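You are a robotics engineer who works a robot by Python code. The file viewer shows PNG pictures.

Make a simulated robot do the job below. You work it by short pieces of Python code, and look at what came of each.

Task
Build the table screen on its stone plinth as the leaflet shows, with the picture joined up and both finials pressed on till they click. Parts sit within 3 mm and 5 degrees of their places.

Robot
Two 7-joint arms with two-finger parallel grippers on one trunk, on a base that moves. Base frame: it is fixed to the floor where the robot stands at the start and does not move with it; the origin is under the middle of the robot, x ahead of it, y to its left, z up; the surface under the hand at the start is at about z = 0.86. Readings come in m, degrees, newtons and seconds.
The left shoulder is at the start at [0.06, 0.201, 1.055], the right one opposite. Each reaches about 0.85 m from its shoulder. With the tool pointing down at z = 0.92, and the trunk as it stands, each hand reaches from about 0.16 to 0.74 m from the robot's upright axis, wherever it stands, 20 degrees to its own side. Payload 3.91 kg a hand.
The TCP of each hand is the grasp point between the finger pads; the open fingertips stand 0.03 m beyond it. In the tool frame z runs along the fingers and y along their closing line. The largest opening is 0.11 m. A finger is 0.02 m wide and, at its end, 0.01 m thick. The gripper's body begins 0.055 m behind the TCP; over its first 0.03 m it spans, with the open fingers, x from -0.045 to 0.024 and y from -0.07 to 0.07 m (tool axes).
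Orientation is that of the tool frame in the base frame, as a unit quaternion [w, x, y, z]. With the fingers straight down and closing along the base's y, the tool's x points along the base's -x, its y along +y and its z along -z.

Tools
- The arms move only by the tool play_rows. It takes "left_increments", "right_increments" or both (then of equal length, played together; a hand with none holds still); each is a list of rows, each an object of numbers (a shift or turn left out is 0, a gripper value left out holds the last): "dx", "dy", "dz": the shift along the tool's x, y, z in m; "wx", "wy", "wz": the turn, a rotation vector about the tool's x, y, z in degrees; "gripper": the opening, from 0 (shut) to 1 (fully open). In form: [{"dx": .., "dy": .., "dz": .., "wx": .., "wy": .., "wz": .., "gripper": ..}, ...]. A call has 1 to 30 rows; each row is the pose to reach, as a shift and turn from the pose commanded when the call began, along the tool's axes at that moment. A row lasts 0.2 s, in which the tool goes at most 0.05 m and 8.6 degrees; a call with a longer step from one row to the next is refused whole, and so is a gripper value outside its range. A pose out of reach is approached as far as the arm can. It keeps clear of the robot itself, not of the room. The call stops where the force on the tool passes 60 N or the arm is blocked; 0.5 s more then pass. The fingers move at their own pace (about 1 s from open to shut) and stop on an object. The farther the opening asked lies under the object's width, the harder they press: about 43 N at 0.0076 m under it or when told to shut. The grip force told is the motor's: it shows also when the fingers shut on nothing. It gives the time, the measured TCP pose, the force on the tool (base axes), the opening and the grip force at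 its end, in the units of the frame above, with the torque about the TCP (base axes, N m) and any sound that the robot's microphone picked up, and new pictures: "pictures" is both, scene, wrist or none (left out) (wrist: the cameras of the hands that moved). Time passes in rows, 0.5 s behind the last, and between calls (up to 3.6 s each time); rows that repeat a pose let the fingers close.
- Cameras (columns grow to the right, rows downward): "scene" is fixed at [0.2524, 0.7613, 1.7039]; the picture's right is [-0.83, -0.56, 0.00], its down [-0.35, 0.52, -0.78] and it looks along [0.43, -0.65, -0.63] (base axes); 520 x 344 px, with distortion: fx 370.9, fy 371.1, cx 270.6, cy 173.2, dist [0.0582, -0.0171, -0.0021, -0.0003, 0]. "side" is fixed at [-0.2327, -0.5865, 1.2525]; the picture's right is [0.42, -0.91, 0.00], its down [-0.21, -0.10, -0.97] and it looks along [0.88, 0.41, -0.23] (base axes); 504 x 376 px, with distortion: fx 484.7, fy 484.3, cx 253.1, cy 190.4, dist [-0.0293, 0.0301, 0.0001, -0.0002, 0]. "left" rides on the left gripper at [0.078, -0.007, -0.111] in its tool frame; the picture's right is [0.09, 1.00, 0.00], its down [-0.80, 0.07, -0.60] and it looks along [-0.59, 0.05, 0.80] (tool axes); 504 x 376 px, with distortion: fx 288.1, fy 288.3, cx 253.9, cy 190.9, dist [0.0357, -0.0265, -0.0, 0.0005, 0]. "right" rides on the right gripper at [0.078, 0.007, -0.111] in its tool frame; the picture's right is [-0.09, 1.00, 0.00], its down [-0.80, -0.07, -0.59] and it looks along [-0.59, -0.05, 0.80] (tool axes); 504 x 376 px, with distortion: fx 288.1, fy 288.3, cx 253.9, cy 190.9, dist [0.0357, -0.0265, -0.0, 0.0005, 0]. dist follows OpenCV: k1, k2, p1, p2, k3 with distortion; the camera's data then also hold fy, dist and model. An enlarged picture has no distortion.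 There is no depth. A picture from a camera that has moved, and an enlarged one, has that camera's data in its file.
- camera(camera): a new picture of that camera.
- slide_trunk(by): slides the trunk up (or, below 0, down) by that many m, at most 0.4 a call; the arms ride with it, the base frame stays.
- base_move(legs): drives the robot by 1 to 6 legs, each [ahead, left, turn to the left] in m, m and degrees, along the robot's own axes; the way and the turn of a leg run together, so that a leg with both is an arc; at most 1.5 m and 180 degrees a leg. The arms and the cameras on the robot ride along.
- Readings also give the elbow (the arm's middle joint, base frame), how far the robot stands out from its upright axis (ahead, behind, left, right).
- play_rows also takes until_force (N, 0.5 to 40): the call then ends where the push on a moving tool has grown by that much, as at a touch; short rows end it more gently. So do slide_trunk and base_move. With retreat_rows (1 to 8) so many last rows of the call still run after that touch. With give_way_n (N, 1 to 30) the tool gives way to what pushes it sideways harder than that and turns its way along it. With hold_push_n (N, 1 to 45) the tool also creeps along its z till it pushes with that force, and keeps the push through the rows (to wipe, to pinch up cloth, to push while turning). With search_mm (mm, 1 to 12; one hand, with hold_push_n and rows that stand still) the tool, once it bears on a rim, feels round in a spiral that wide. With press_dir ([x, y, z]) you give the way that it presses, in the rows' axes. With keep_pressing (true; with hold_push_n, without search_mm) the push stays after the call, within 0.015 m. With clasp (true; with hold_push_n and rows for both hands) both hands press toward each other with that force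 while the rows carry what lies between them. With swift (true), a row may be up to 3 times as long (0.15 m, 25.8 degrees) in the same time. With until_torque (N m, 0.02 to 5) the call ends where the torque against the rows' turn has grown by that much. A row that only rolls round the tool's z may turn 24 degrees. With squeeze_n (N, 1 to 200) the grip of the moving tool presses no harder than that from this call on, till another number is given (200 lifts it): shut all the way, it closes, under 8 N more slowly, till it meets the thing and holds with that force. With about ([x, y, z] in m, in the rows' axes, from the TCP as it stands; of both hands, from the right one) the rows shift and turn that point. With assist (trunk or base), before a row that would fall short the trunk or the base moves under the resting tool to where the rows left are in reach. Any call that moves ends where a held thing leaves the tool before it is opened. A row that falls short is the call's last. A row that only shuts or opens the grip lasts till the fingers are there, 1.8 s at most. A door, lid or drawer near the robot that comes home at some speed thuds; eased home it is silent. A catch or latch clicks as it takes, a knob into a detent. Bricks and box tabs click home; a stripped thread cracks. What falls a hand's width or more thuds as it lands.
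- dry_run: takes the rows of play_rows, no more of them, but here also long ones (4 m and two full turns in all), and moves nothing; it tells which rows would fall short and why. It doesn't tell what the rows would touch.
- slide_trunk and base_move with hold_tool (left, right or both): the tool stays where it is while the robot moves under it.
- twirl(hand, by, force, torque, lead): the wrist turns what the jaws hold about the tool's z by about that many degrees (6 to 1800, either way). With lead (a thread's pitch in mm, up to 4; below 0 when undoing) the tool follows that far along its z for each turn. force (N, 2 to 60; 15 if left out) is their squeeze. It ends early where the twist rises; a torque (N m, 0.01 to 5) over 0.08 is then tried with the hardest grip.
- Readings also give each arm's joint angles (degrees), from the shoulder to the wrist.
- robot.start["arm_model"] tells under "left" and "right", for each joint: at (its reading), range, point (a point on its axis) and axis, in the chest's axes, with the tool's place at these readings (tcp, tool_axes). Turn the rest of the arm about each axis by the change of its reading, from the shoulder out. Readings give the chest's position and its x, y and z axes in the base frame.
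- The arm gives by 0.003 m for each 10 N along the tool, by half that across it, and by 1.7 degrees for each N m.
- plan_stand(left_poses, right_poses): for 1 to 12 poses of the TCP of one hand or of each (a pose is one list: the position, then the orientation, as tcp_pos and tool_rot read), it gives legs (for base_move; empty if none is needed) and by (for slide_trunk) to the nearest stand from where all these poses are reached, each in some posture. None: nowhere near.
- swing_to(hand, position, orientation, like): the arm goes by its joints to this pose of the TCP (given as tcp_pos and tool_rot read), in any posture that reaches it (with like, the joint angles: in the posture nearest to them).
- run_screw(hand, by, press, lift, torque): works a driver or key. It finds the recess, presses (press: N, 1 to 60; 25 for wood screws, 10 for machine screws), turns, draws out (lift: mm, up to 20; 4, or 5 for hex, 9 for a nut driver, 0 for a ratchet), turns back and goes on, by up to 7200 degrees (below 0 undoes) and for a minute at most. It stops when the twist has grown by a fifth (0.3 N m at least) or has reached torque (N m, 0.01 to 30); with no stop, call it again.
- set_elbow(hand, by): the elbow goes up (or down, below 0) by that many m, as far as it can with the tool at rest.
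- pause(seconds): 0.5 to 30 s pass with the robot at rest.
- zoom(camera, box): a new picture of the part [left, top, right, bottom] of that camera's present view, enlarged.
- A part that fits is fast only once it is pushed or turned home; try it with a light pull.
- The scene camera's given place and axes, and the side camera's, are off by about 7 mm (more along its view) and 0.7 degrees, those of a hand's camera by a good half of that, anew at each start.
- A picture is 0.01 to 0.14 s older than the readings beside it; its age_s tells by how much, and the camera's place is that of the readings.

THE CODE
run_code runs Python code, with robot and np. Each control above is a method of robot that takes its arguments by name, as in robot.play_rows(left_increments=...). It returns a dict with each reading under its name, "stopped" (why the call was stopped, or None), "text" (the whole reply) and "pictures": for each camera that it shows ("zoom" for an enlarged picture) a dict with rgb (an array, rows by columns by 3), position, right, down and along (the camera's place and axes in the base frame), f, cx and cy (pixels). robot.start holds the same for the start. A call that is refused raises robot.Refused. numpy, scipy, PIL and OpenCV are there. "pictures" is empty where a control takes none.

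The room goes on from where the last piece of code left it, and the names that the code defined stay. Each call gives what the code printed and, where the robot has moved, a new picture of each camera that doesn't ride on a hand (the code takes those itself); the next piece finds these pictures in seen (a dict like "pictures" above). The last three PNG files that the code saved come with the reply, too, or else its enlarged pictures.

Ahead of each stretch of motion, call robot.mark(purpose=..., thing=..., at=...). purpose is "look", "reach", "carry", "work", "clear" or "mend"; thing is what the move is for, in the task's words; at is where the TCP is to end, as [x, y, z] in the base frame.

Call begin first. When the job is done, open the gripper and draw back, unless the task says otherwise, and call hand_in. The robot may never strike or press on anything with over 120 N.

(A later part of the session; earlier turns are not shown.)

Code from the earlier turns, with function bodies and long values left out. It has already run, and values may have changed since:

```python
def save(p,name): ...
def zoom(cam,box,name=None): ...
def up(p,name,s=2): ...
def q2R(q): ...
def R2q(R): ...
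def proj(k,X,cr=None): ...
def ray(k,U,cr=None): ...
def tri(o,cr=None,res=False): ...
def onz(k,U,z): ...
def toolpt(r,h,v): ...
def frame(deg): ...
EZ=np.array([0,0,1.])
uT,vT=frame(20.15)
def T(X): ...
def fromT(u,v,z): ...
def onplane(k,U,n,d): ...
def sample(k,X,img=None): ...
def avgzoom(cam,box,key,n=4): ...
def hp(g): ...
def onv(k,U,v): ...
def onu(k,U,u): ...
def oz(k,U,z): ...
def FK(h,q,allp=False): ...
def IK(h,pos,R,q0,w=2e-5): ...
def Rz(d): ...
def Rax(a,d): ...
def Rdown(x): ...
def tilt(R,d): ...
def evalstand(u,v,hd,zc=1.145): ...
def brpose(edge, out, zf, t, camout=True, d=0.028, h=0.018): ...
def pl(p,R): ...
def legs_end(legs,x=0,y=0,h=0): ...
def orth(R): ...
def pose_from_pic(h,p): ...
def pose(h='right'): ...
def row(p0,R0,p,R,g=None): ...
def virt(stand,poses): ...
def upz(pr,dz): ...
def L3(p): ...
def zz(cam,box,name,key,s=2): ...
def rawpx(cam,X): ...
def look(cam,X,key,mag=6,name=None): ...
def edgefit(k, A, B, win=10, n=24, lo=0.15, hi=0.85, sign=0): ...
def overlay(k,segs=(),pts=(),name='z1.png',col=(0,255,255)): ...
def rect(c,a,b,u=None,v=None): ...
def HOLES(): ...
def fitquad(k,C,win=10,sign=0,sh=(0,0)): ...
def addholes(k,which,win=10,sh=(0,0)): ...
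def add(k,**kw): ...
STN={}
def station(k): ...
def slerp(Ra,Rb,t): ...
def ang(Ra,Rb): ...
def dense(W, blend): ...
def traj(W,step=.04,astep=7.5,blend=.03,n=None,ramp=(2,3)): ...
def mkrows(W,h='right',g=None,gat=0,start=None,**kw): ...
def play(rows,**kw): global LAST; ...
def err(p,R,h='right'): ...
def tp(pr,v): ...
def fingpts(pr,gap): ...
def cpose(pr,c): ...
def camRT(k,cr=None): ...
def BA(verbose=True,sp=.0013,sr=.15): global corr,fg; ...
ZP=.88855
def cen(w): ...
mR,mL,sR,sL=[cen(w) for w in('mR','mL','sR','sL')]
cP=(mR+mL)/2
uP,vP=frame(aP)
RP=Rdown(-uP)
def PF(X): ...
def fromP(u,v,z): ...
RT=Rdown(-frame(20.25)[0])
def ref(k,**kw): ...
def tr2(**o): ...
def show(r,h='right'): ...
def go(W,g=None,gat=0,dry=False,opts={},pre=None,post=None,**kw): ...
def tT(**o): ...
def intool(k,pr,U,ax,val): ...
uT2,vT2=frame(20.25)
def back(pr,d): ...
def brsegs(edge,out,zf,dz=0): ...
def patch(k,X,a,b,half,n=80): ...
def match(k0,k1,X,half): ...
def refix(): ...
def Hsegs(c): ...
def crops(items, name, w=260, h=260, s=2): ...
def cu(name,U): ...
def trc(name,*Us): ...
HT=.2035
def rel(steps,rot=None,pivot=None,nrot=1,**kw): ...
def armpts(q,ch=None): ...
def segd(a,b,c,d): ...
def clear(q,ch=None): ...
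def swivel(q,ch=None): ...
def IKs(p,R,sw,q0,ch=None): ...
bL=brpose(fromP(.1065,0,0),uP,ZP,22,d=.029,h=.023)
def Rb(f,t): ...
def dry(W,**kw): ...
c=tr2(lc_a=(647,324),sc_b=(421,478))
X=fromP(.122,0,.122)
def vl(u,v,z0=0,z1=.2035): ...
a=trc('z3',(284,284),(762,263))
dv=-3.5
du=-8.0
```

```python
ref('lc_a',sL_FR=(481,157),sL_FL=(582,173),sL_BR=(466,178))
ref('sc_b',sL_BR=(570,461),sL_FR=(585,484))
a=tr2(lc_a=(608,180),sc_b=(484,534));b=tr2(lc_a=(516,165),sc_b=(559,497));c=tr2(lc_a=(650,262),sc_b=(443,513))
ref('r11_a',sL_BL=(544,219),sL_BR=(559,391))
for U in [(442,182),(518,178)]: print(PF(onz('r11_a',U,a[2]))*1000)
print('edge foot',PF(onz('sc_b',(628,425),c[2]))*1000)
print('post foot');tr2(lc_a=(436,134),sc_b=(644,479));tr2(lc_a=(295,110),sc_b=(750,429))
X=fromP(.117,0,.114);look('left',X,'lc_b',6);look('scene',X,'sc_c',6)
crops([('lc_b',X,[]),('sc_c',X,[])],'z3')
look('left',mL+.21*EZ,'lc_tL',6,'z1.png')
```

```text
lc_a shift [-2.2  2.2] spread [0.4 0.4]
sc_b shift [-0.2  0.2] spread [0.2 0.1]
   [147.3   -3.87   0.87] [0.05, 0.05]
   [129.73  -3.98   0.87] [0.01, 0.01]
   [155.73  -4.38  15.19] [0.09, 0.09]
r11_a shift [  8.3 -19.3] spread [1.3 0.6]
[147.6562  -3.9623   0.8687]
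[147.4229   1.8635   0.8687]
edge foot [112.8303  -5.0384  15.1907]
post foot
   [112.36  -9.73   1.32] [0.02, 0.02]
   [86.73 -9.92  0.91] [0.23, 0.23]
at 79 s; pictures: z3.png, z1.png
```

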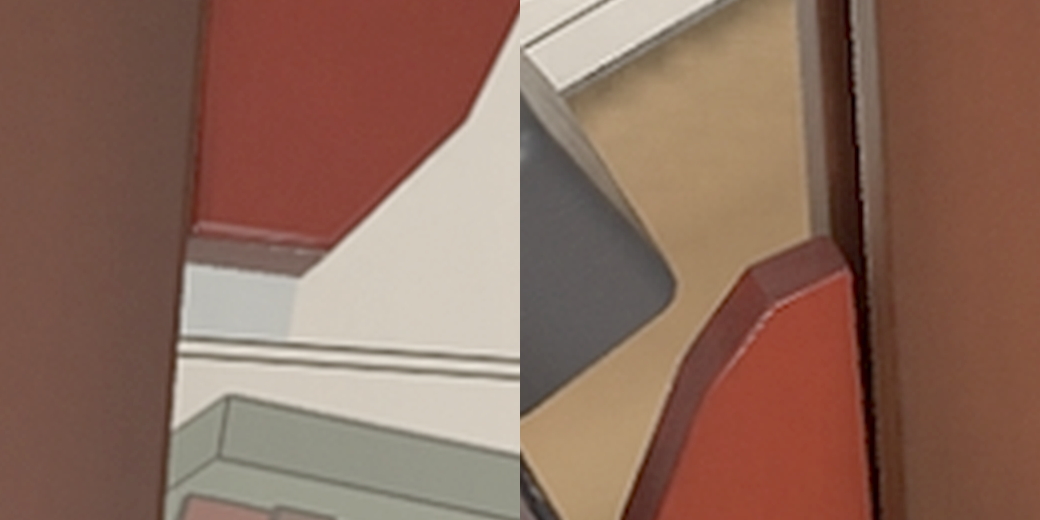

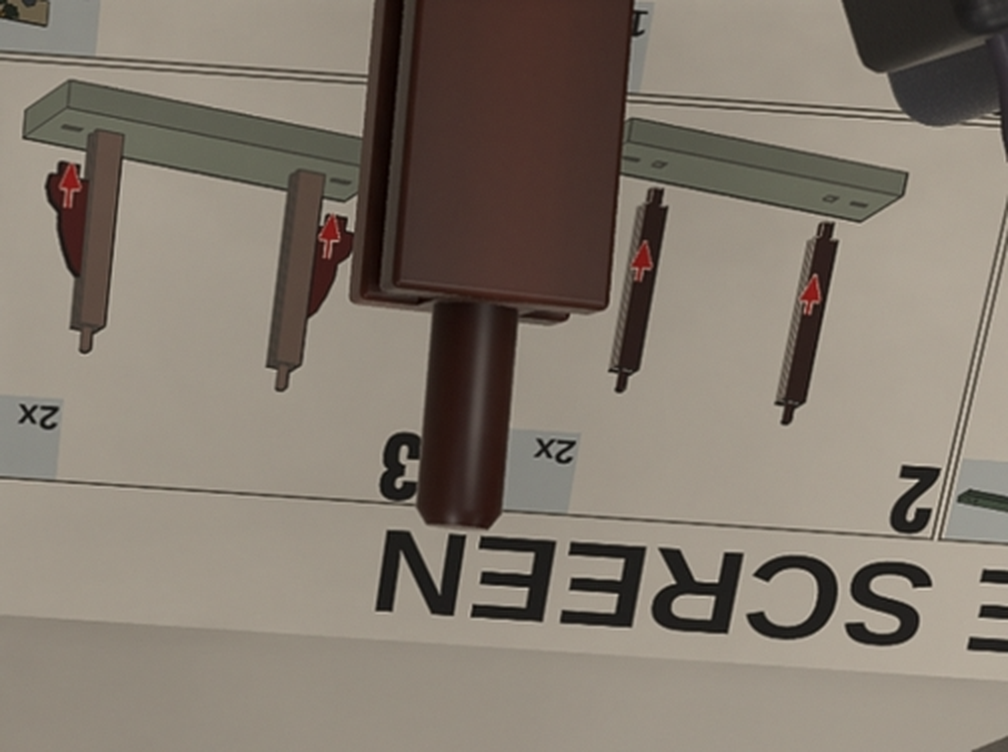

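```python
trc('z3',(327,251),(776,309));trc('z3',(302,278),(750,269))
r=rel([(1.2,.6,1),(1.5,1.5,2.2)])
def measBL():
    STN['r11']=pose(); look('right',sL+.005*EZ,'r11_a',4); look('left',sL+.01*EZ,'lc_a',6); look('scene',sL+.01*EZ,'sc_b',6)
    S=rect(sL,.019,.0068); sg=list(zip(S,S[1:]+S[:1]))
    crops([('lc_a',sL+.005*EZ+.005*uP,[]),('r11_a',sL+.005*uP,[])],'z1',h=300)
    X=fromP(.117,0,.114);look('scene',X,'sc_c',6)
    crops([('sc_b',sL+.005*EZ,[]),('sc_c',X,[])],'z2')
measBL()
```

```text
[119.69  -5.07 114.39] [0.56, 0.56]
   [120.     0.34 114.5 ] [0.21, 0.21]
t 79.8 stopped None | F [ 4.8 -0.7 -1. ] M [ 0.02  0.29 -0.06] gap 0.0053 grip 42.9 q [-20.8, 79.0, -58.2, 44.1, 28.2, 90.7, 151.6] elbow [0.401 0.323 1.242] [-0.585, 0.005]
moved [-2.2 -1.   1.8] at [152.9  -1.5  67.4]
at 80 s; pictures: scene, side, z1.png, z2.png
```

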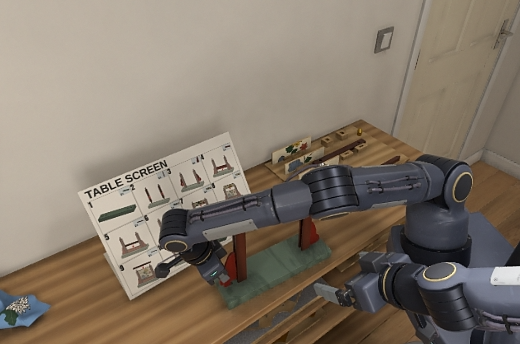

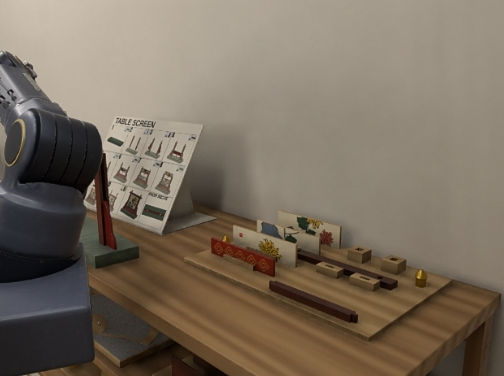

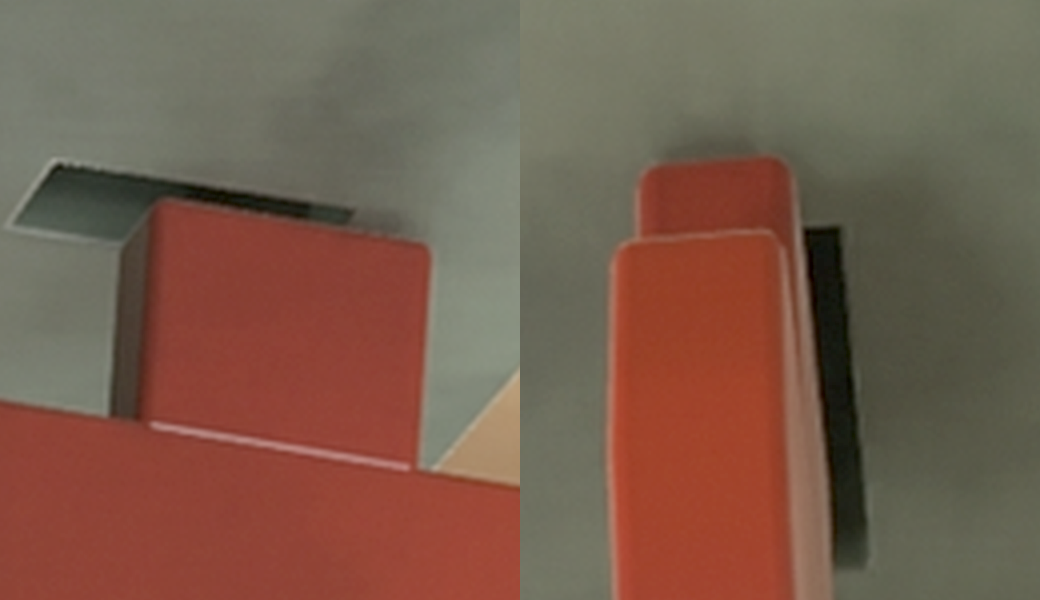

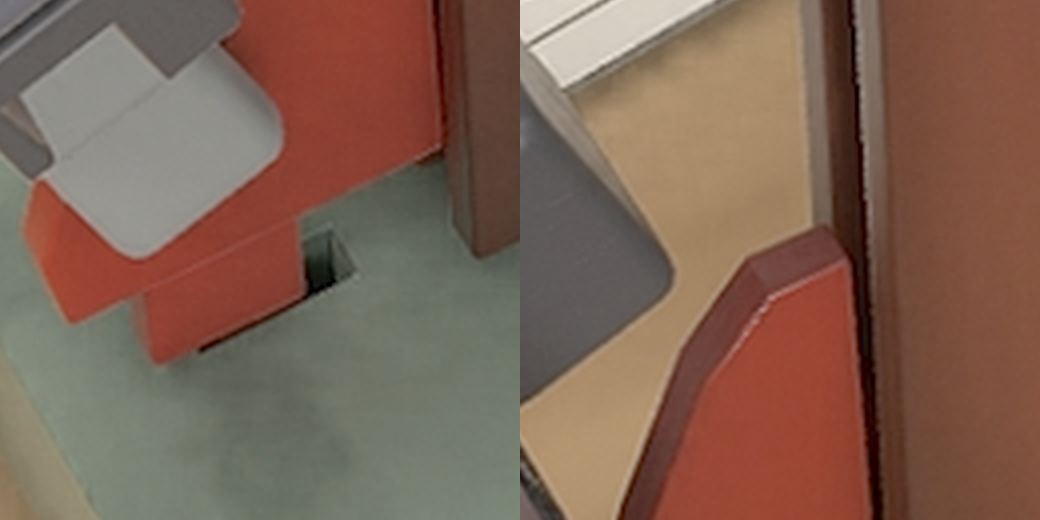

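```python
robot.mark(purpose='mend',thing='second side bracket',at=L3(bL[0]+.008*uP+.017*EZ))
r=rel([(3,0,.5),(5,0,1)])
measBL()
look('left',fromP(.117,0,.114),'lc_b',6); refix(); look('left',mL+.21*EZ,'lc_tL',6)
crops([('lc_b',fromP(.117,0,.114),[]),('lc_tL',mL+.21*EZ,Hsegs(mL+HT*EZ))],'z3')
```

```text
t 80.5 stopped None | F [-0.3  0.3  0.1] M [ 0.02 -0.03  0.  ] gap 0.0053 grip 43.4 q [-19.7, 79.7, -58.1, 41.3, 28.1, 92.6, 152.2] elbow [0.404 0.328 1.233] [-0.585, 0.005]
moved [ 3.7  2.3 -0.1] at [156.5   0.7  67.3]
left cam 4 refs [ 0.38  1.22 -0.71] [0.042 0.036 0.009] res 40.0
at 81 s; pictures: scene, side, z1.png, z2.png, z3.png
```

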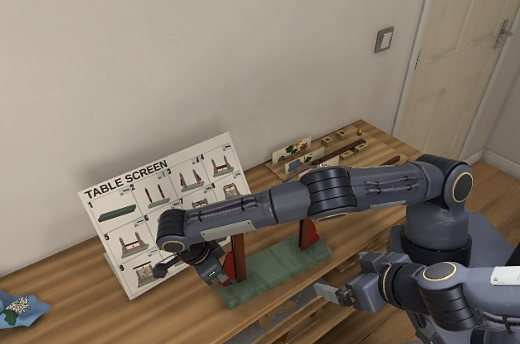

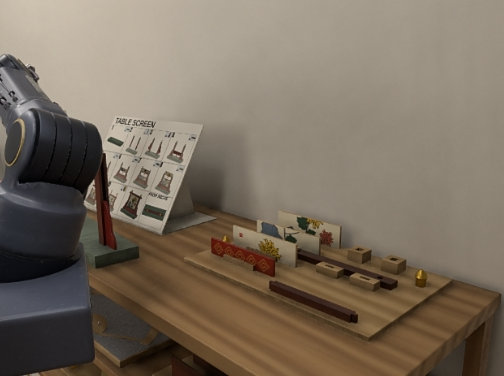

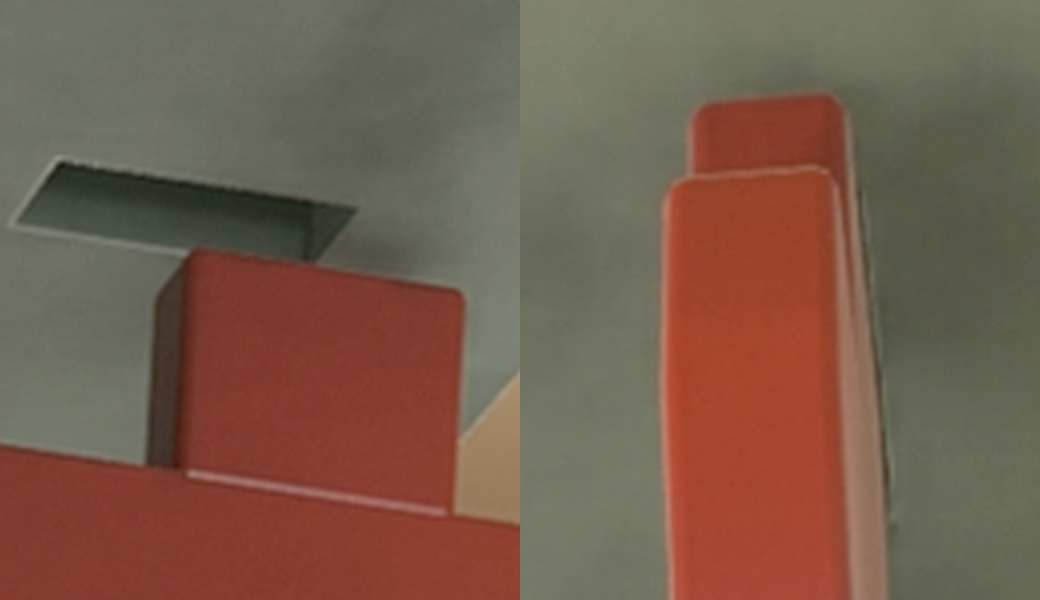

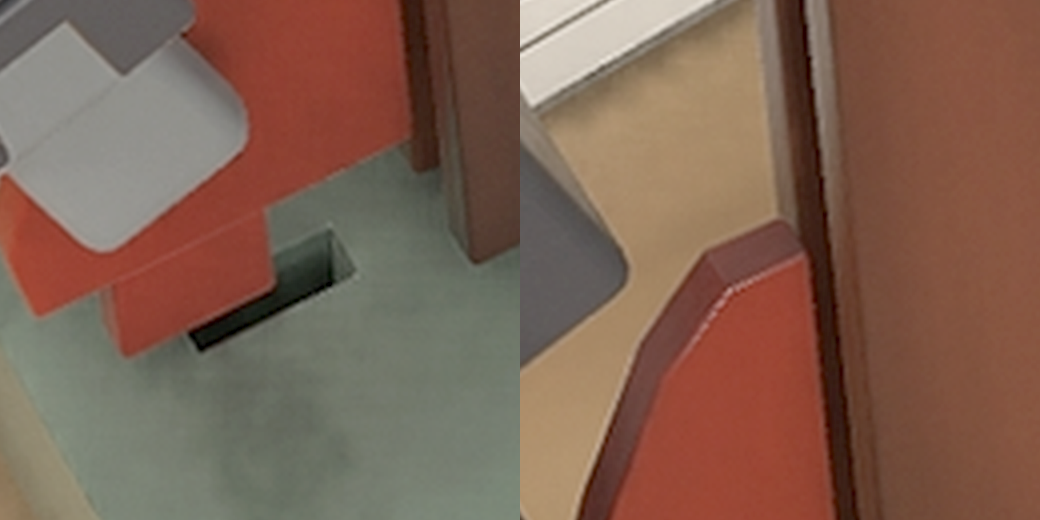

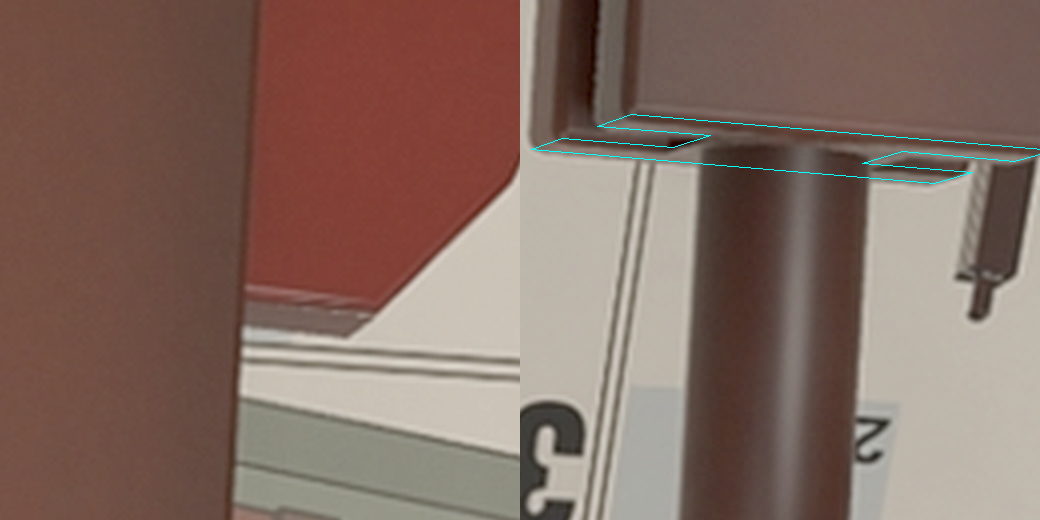

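```python
def refc(name,**kw):
    o={n:cu(name,U) for n,U in kw.items()}; k=list(o.values())[0][0]; ref(k,**{n:v[1] for n,v in o.items()})
def t2(*items): return tr2(**dict(cu(n,U) for n,U in items))
refc('z1',sL_FR=(55,156),sL_FL=(360,208),sL_BR=(8,225))
refc('z2',sL_FL=(199,354),sL_FR=(359,273),sL_BR=(329,225))
a=t2(('z1',(466,291)),('z2',(124,360)));b=t2(('z1',(193,246)),('z2',(276,284)))
print('edge foot',PF(onz(*cu('z2',(411,139)),a[2]+.0142))*1000,'outer',PF(onz(*cu('z2',(39,319)),a[2]+.0142))*1000)
t=t2(('z3',(376,313)),('z2',(730,291)));t2(('z3',(350,338)),('z2',(707,253)))
for U in [(805,255),(782,217)]: print(PF(onz(*cu('z2',U),t[2]))*1000)
refc('z1',sL_BR=(897,524))
for U in [(692,103),(843,92)]: print(PF(onz(*cu('z1',U),a[2]))*1000)
print('post foot',PF(onz(*cu('z2',(474,264)),ZP+.0007))*1000)
```

```text
lc_a shift [-1.6  4.4] spread [1.4 1. ]
sc_b shift [ 0.5 -0.1] spread [0.3 0.6]
   [150.16  -2.26   3.38] [0.07, 0.07]
   [132.51  -2.48   3.53] [0.12, 0.12]
edge foot [115.7097  -2.9888  17.5783] outer [158.7939  -2.6397  17.5783]
   [123.54  -2.93 117.09] [0.38, 0.38]
   [123.69   2.11 117.24] [0.07, 0.07]
[115.5391  -3.1037 117.0862]
[115.3471   2.3549 117.0862]
r11_a shift [  2.7 -10.5] spread [0. 0.]
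[150.2384  -2.4204   3.3783]
[150.1482   3.3322   3.3783]
post foot [112.5765  -9.2598   0.7   ]
at 81 s; pictures: none, as the robot has not moved
```

```python
robot.mark(purpose='carry',thing='second side bracket',at=L3(bL[0]))
r=rel([(-1.5,0,0),(-3,0,0),(-4.5,0,0),(-6.5,0,0),(-8.4,0,-.5)],rot=(.35,0,0),pivot=fromP(.141,0,.0034),nrot=1,until_force=4)
measBL()
```

```text
t 82.8 stopped None | F [-0.2 -0.2 -0.6] M [ 0.01  0.05 -0.01] gap 0.0053 grip 43.0 q [-20.5, 78.8, -58.2, 44.0, 27.8, 91.8, 151.2] elbow [0.403 0.327 1.239] [-0.585, 0.005]
moved [-7.5  0.   1.4] at [149.3   0.7  68.8]
at 83 s; pictures: scene, side, z1.png, z2.png
```

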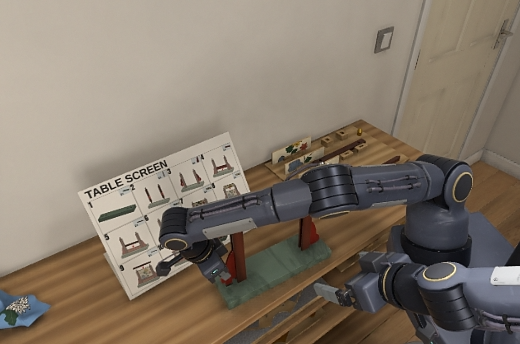

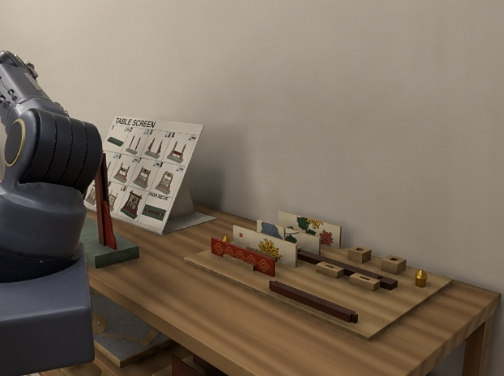

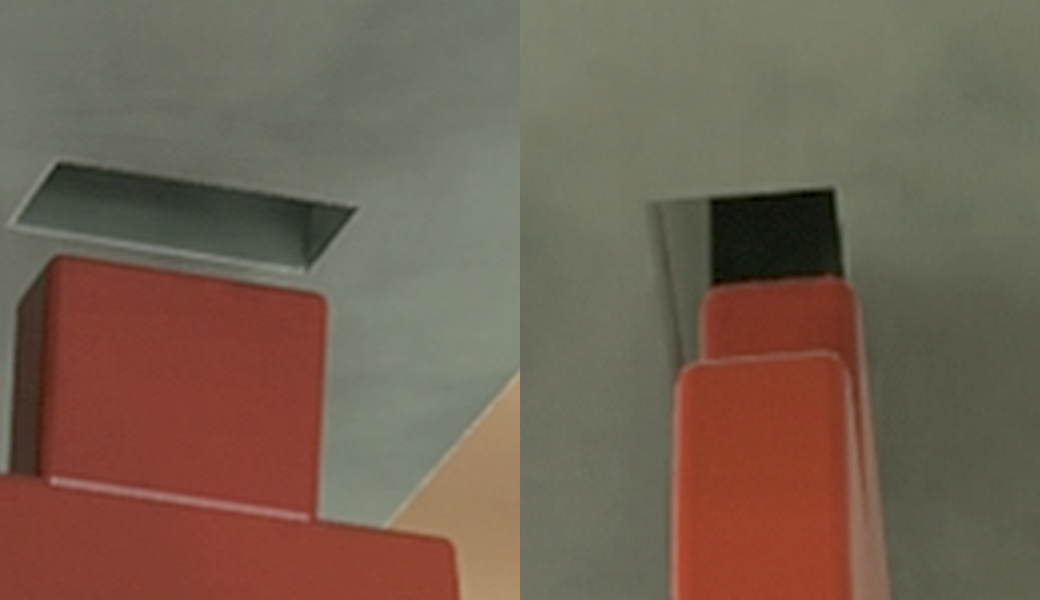

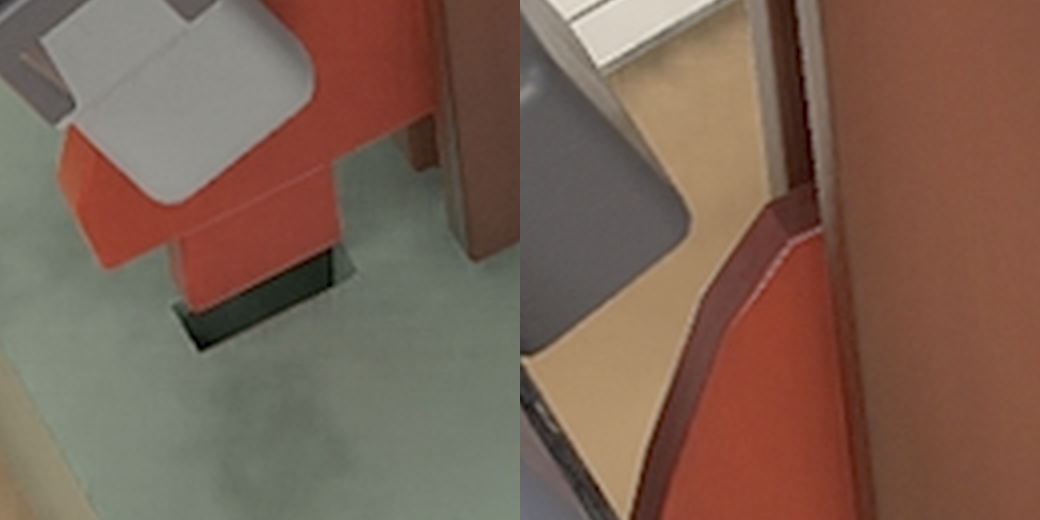

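```python
refc('z1',sL_FR=(55,158),sL_FL=(360,206),sL_BR=(8,226),sL_BL=(309,273))
refc('z2',sL_FL=(199,353),sL_FR=(359,272),sL_BL=(171,307))
a=t2(('z1',(330,296)),('z2',(192,315)));b=t2(('z1',(56,252)),('z2',(343,239)))
refc('z1',sL_FL=(646,201),sL_BL=(836,187))
hh=[PF(onz(*cu('z1',U),a[2]))*1000 for U in [(702,287),(853,275)]]; print(hh)
du=132.87-((PF(a)[0]+PF(b)[0])*500+(np.mean(hh,0)[0]-8.85))/2; dv=-np.mean(hh,0)[1]*.7; print(du,dv)
r=rel([(du,dv,-z) for z in (1.5,3,4.5,6,8,11,14,17,19.5,21.5,23.5,25.5,27)],until_force=7)
look('left',sL+.035*EZ,'lc_a',4,'z1.png')
```

```text
lc_a shift [-1.6  4.4] spread [1.3 0.8]
sc_b shift [0.8 0. ] spread [0.2 0.5]
   [141.86  -1.58   4.42] [0.13, 0.13]
   [124.22  -1.82   4.66] [0.08, 0.08]
r11_a shift [-14.2  -8.2] spread [3.7 0.1]
[array([141.8718,  -1.5912,   4.4221]), array([141.8607,   4.1773,   4.4221])]
-0.15854986948775718 -0.9051390693776888
t 85.6 stopped stopped in row 11 (right hand): the force on the tool changed by as much as was asked; the commanded pose now lies on the row's line, as far along as the tool got | F [ 0.4  0.2 -0.3] M [-0.02 -0.    0.01] gap 0.0053 grip 42.8 q [-20.0, 80.2, -57.5, 44.3, 28.0, 90.0, 151.5] elbow [0.401 0.326 1.235] [-0.585, 0.005]
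moved [ -1.3  -0.3 -16.6] at [148.    0.5  52.2]
at 86 s; pictures: scene, side, z1.png
```

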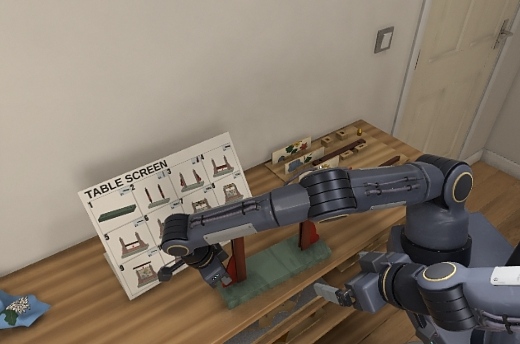

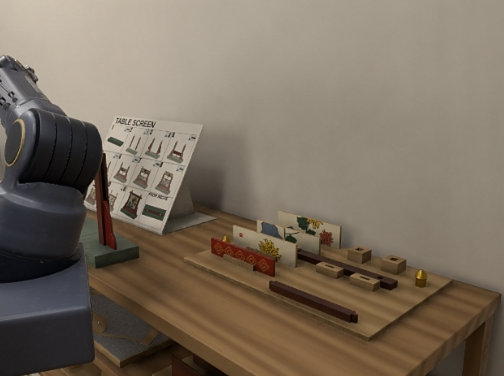

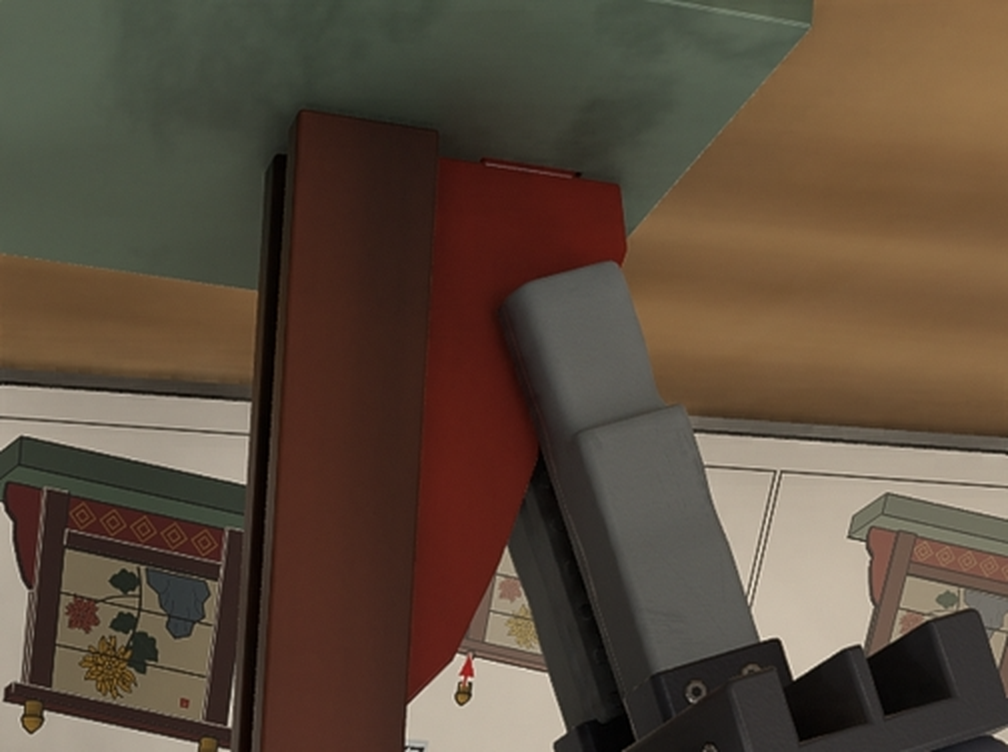

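```python
OFF=.030
gAp=(fromT(.0557+OFF,.6291,.918),RT)
robot.mark(purpose='reach',thing='red apron panel',at=L3(gAp[0]))
p0,R0=pose()
W=[(fromP(.178,0,.16),Rb(1,14)),(fromP(.175,0,.30),Rb(.95,1)),(fromP(-.08,.06,.30),Rb(.4,0)),(gAp[0]+.14*EZ+.02*uT,RT),(gAp[0]+.024*EZ,RT)]
r=go(W,pre=.03,blend=[.03,.035,.1,.06],step=.045,astep=8.4)
STN['r12']=pose()
def boxsegs(c,L,t,h,u=None,v=None):
    a=rect(c,L,t,u,v); b=[x+h*EZ for x in a]
    return list(zip(a,a[1:]+a[:1]))+list(zip(b,b[1:]+b[:1]))+list(zip(a,b))
zz('right',[150,0,350,200],None,'r12_a')
overlay('r12_a',segs=boxsegs(fromT(.0557,.6291,.9052),.1865,.0056,0,uT2,vT2),name='z1.png')
look('scene',cP+.1*EZ,'sc_t',2.6,'z2.png')
```

```text
NOT MOVED 32 rows right hand would fall short: row 14, 15, 16 (row 14: joint 6, 7 at its end (1 is at the shoulder); short by 0.009 m and 45.0 degrees; another posture of the arm reaches the last pose; with assist the robot looks for a place from which the rows are in reach)
at 86 s; pictures: scene, side, z1.png, z2.png
```

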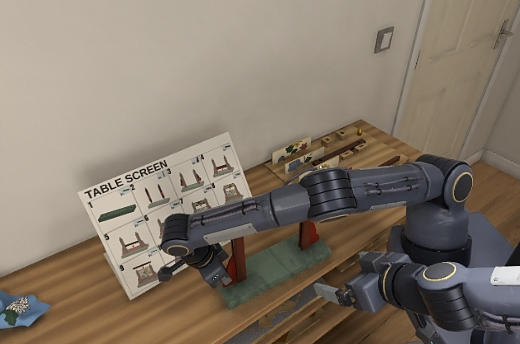

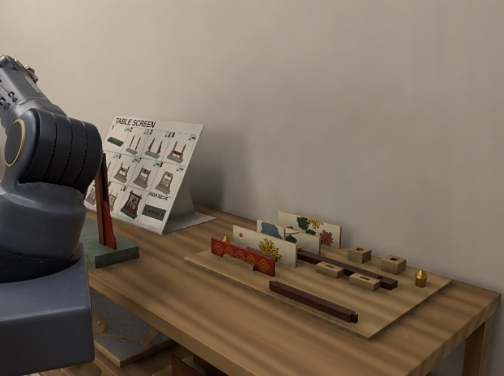

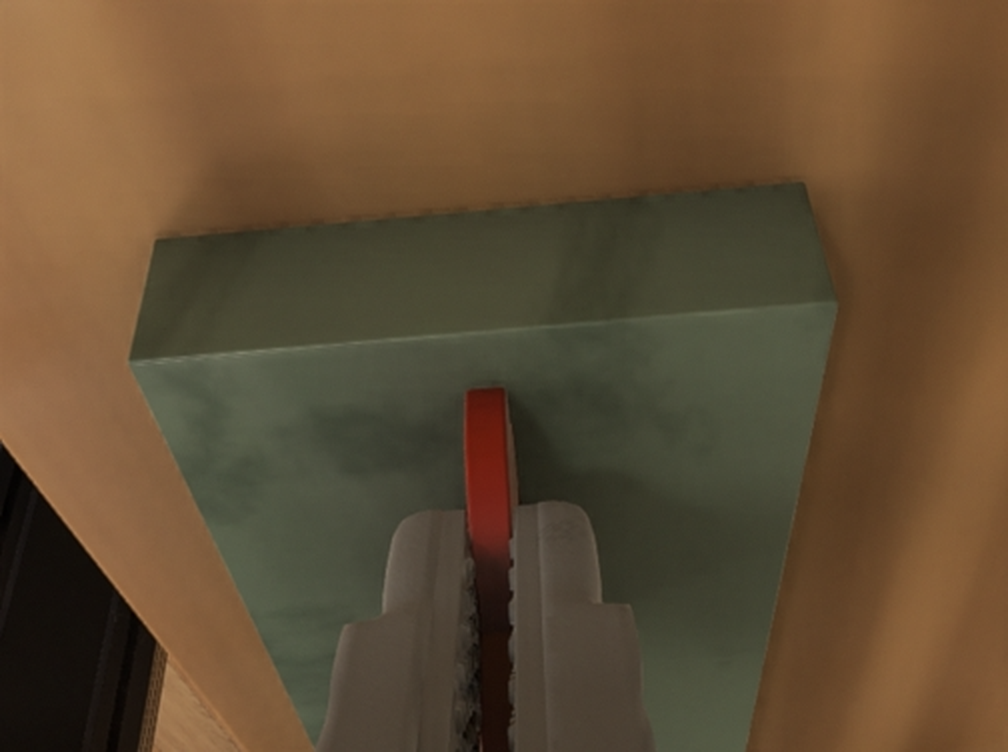

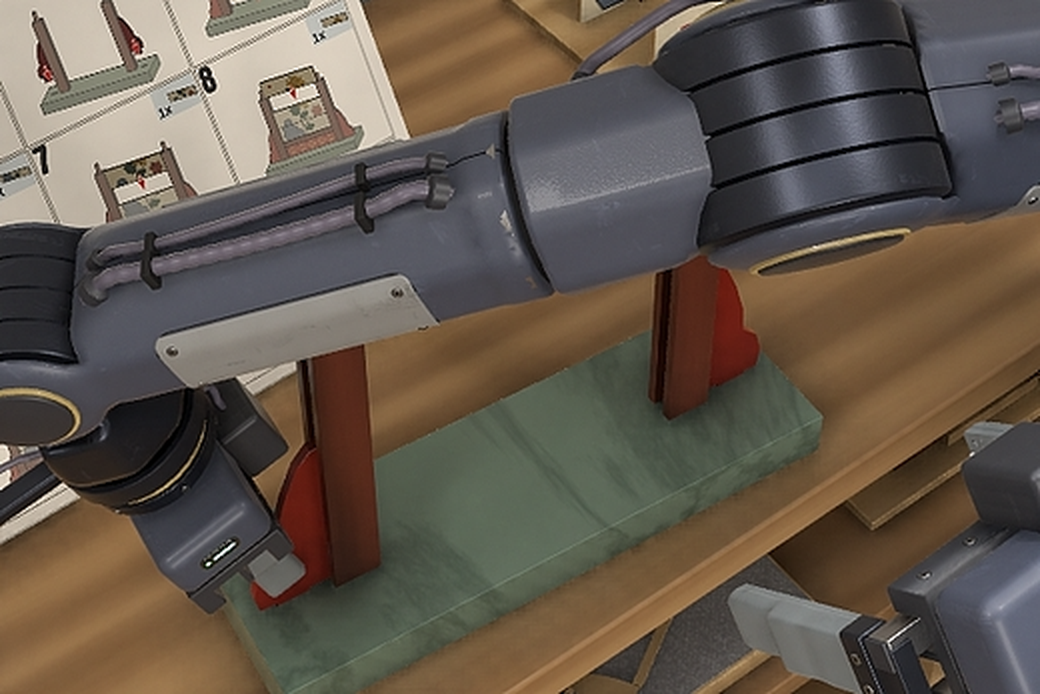

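```python
def unwrap(rows):
    prev=np.zeros(3)
    for rw in rows:
        w=np.array([rw['wx'],rw['wy'],rw['wz']]); n=np.linalg.norm(w)
        if n>90:
            w2=w*(1-360/n)
            if np.linalg.norm(w2-prev)<np.linalg.norm(w-prev): w=w2
        rw['wx'],rw['wy'],rw['wz']=map(float,w); prev=w
    return rows
def mkrows(W,h='right',g=None,gat=0,start=None,**kw):
    p0,R0=start or pose(h); tr=traj([(p0,R0)]+list(W),**kw)
    return unwrap([row(p0,R0,p,R,(g/.11 if g is not None and i>=gat else None)) for i,(p,R) in enumerate(tr)]),tr
r=go(W,pre=.03,blend=[.03,.035,.1,.06],step=.048,astep=8.5,ramp=(1,3))
if r:
    STN['r12']=pose(); zz('right',[150,0,350,200],None,'r12_a')
    overlay('r12_a',segs=boxsegs(fromT(.0557,.6291,.9052),.1865,.0056,0,uT2,vT2),name='z1.png')
    look('scene',cP+.1*EZ,'sc_t',2.6,'z2.png')
```

```text
t 92.5 stopped None | F [0.  0.3 0.1] M [0.01 0.04 0.01] gap 0.0301 grip 0.1 q [-65.7, -29.9, -115.5, 114.3, -54.9, 47.2, -44.1] elbow [-0.083  0.469  1.365] [-0.585, 0.005]
t 93.2 stopped None | F [-0.3  1.2  0.3] M [-0.03 -0.02  0.  ] gap 0.0301 grip 0.2 q [-66.7, -31.2, -117.2, 114.4, -56.9, 46.2, -42.8] elbow [-0.082  0.475  1.357] [-0.585, 0.005]
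pose [0.0851 0.6298 0.9378] err mm [-0.58  0.68 -4.18] deg [0.18 0.33 0.  ]
at 93 s; pictures: scene, side, z1.png, z2.png
```

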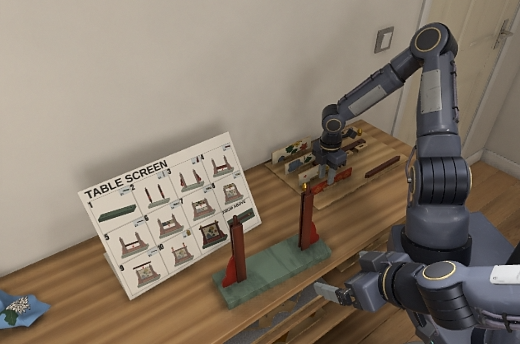

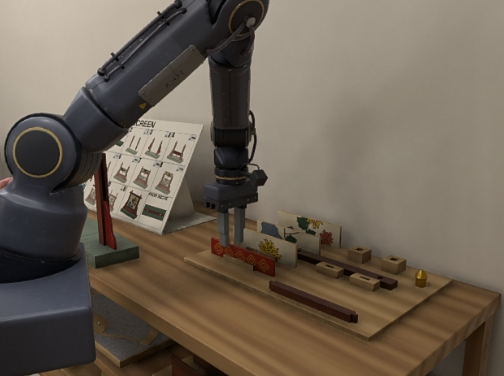

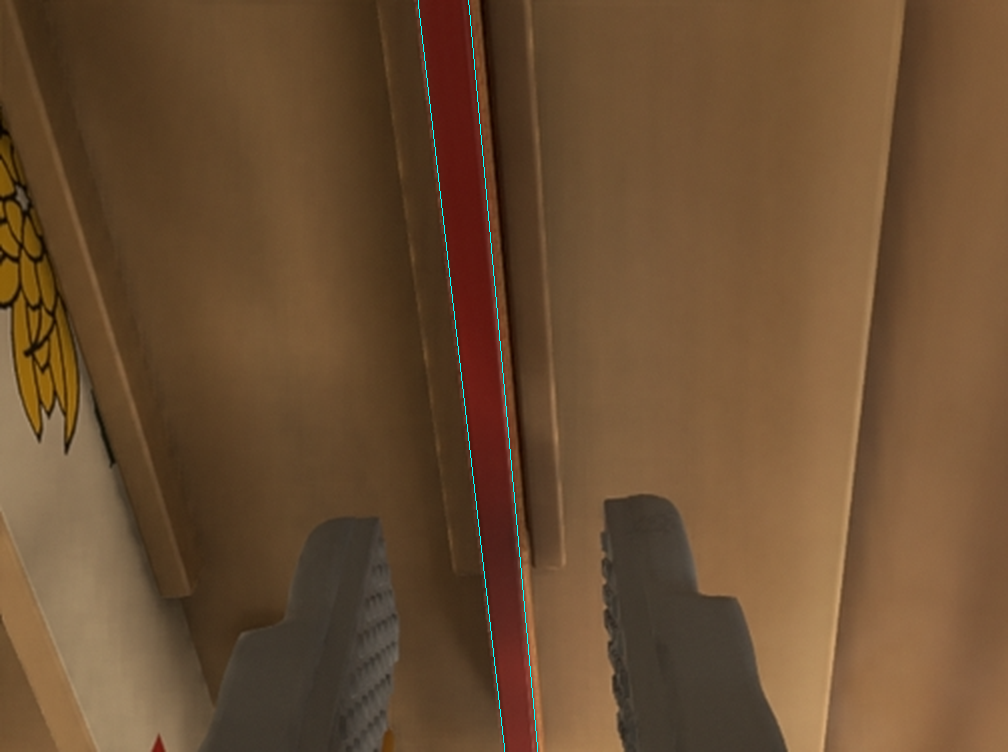

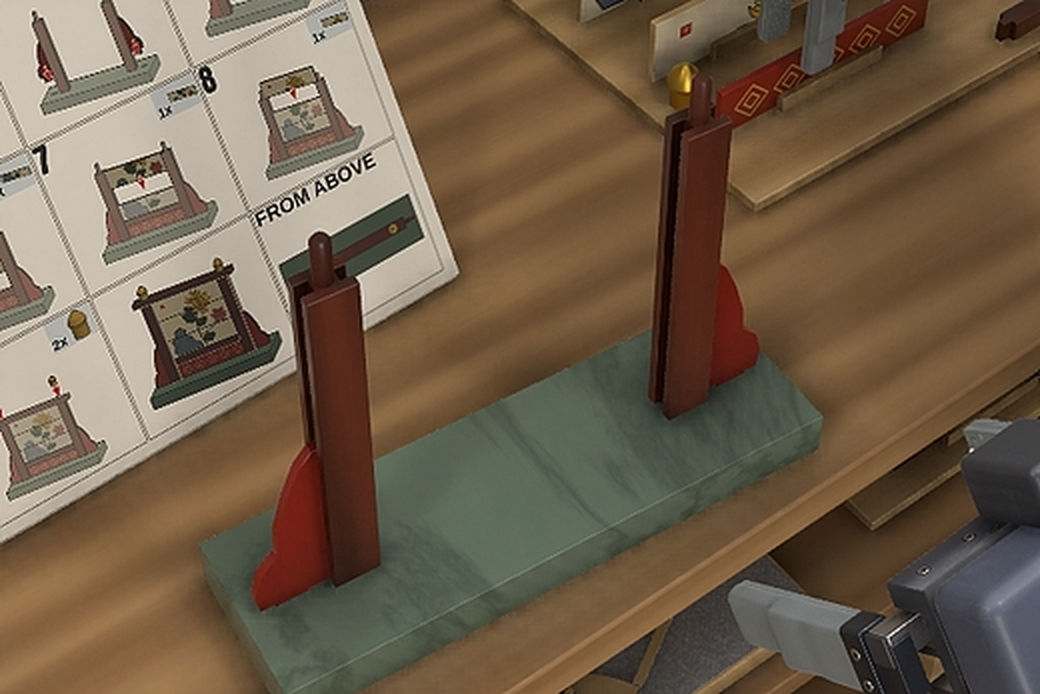

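```python
r=go([gAp],step=.015,post=0,ramp=(1,2))
def avgstart(g):
    p,R=pose(); return ((p+g[0])/2,slerp(R,g[1],.5))
def carry_panel(g,hb,name,zend):
    robot.mark(purpose='carry',thing=name,at=L3(fromP(OFF,0,zend+hb)))
    st=avgstart(g)
    W=[(st[0]+.10*EZ,st[1]),(fromP(-.13,.09,.262+hb),slerp(st[1],RP,.7)),(fromP(OFF,0,.268+hb),RP),(fromP(OFF,0,.236+hb),RP)]
    return go(W,start=st,blend=[.05,.08,.02],ramp=(3,4))
def measP(zb,L=.1865,th=.0056,du=0,dv=0,draw=False):
    refix()
    for s,nm,t in((1,'z1','L'),(-1,'z2','R')):
        X=fromP(s*.092,0,(zb+.2035)/2+.003)
        look('left',X,'lc_t'+t,6); look('scene',X,'sc_t'+t,6)
        sg=Hsegs(fromP(s*.0999,0,HT))+(boxsegs(fromP(du,dv,zb),L,th,.03) if draw else [])
        crops([('lc_t'+t,X,sg),('sc_t'+t,X,sg)],nm,h=380)
if r and 0.003<r['right_finger_gap']<.007:
    r=carry_panel(gAp,.048,'red apron panel',0)
    print(swivel(np.array(r['right_joint angles']))); measP(.236)
```

```text
t 95.6 stopped None | F [-1.8  2.8  1.3] M [-0.1  -0.02  0.02] gap 0.0046 grip 43.2 q [-69.5, -33.6, -120.7, 115.0, -61.8, 44.2, -39.1] elbow [-0.083  0.487  1.346] [-0.585, 0.005]
pose [0.085  0.6286 0.9185] err mm [-0.66 -0.45  0.54] deg [-0.34 -0.    0.1 ]
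t 100.1 stopped None | F [-0.7  0.1  0. ] M [0.01 0.01 0.01] gap 0.0046 grip 43.1 q [-39.6, 26.5, -46.9, 84.9, -0.8, 74.7, -22.4] elbow [0.181 0.336 1.46 ] [-0.585, 0.005]
pose [0.4516 0.477  1.1712] err mm [ 1.78 -1.81 -1.34] deg [ 0.13  0.25 -0.18]
1.1541127051760594
left cam 5 refs [ 0.45  0.92 -0.54] [ 0.032  0.035 -0.009] res 40.6
at 100 s; pictures: scene, side, z1.png, z2.png
```

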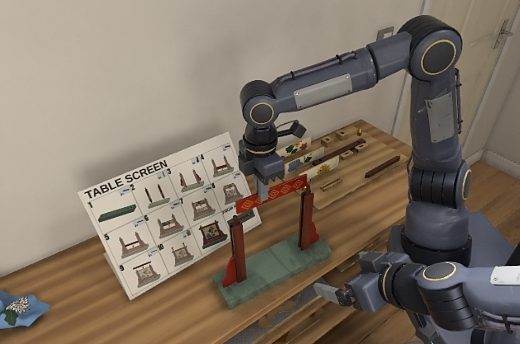

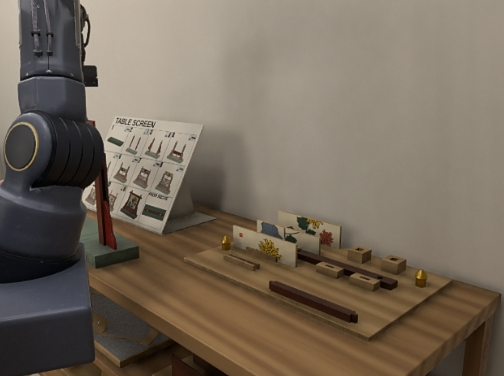

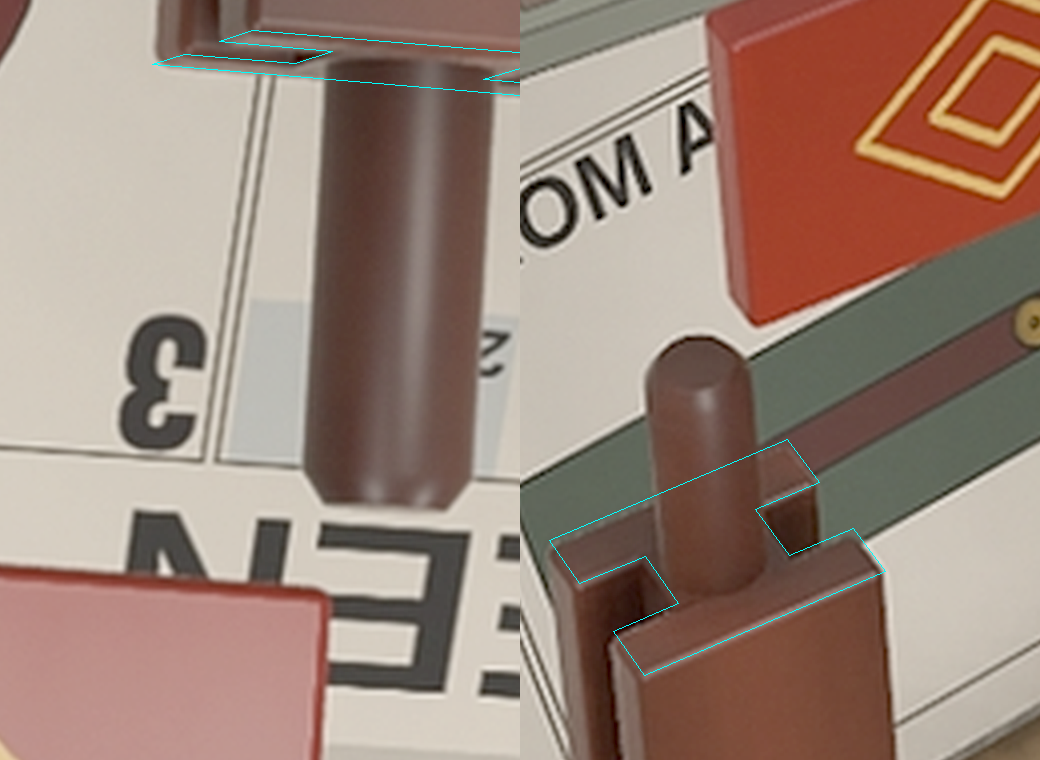

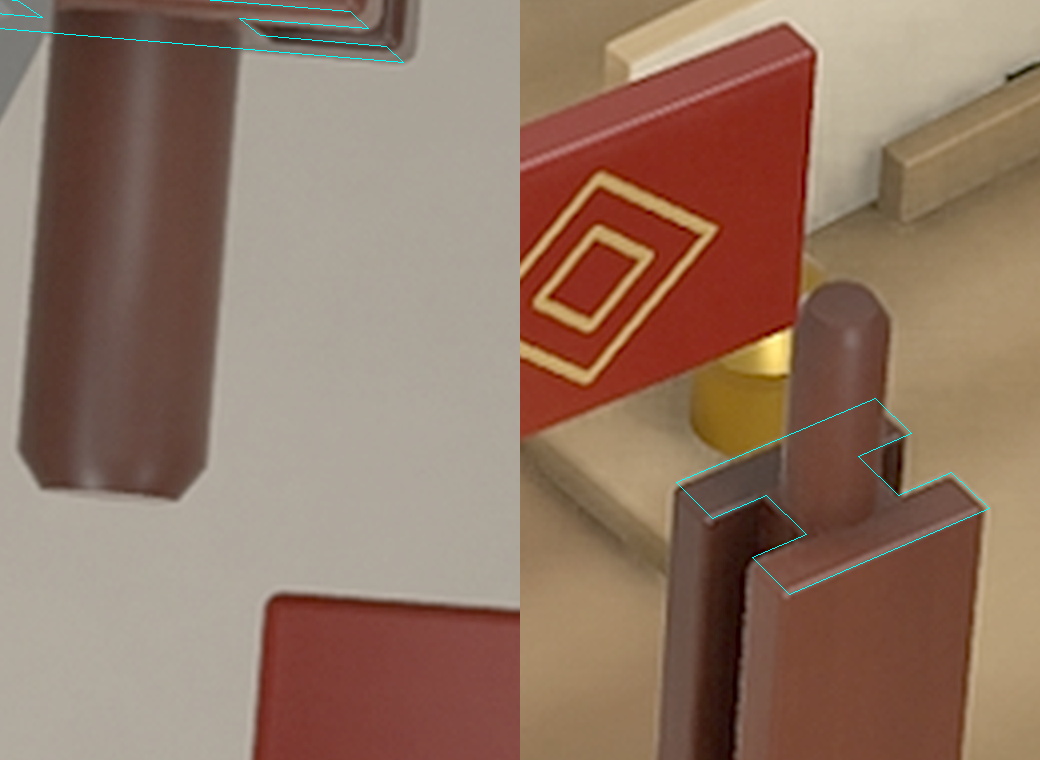

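```python
a=trc('z1',(333,590),(758,328)); b=trc('z2',(265,594),(797,320))
print('pins'); trc('z1',(388,507),(699,363)); trc('z2',(112,495),(846,305))
print('post L corner'); c=trc('z1',(255,25),(882,571))
print('post R corner',PF(onz(*cu('z2',(789,593)),c[2]))*1000,PF(onz(*cu('z2',(676,484)),c[2]))*1000)
print('back',PF(onz(*cu('z1',(728,291)),a[2]))*1000,'tops',PF(onz(*cu('z1',(728,52)),a[2]+.035))*1000,PF(onz(*cu('z2',(817,51)),b[2]+.035))*1000,PF(onz(*cu('z2',(786,20)),b[2]+.035))*1000)
```

```text
[ 95.71  -4.19 234.89] [0.12, 0.12]
   [-90.27  -4.14 234.63] [0.04, 0.04]
pins
   [100.1   -0.35 229.54] [0.02, 0.02]
   [-99.36  -0.31 229.69] [0.09, 0.09]
post L corner
   [ 87.5   -9.53 203.16] [0.06, 0.06]
post R corner [-87.6669  -9.4954 203.1606] [-87.3914  10.1518 203.1606]
back [ 95.7526   1.6116 234.8919] tops [ 96.2439  -4.1071 269.8919] [-90.0176  -4.5106 269.6253] [-90.2454   1.0071 269.6253]
at 100 s; pictures: none, as the robot has not moved
```

```python
du,dv=-2.35,1.4
r=rel([(du*.7,dv*.7,-1),(du,dv,-3),(du,dv,-6),(du,dv,-11),(du,dv,-16),(du,dv,-21),(du,dv,-25.5),(du,dv,-28.5)],until_force=4)
measP(.2063)
```

```text
t 102.1 stopped None | F [-0.5 -0.6  0. ] M [-0.04  0.03  0.  ] gap 0.0046 grip 42.9 q [-37.9, 27.4, -46.3, 88.6, -0.4, 69.9, -23.2] elbow [0.188 0.338 1.457] [-0.585, 0.005]
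moved [ -3.7   3.2 -26.4] at [ 28.    1.2 256.2]
left cam 4 refs [ 0.41  1.1  -0.43] [ 0.049  0.04  -0.016] res 42.2
at 102 s; pictures: scene, side, z1.png, z2.png
```

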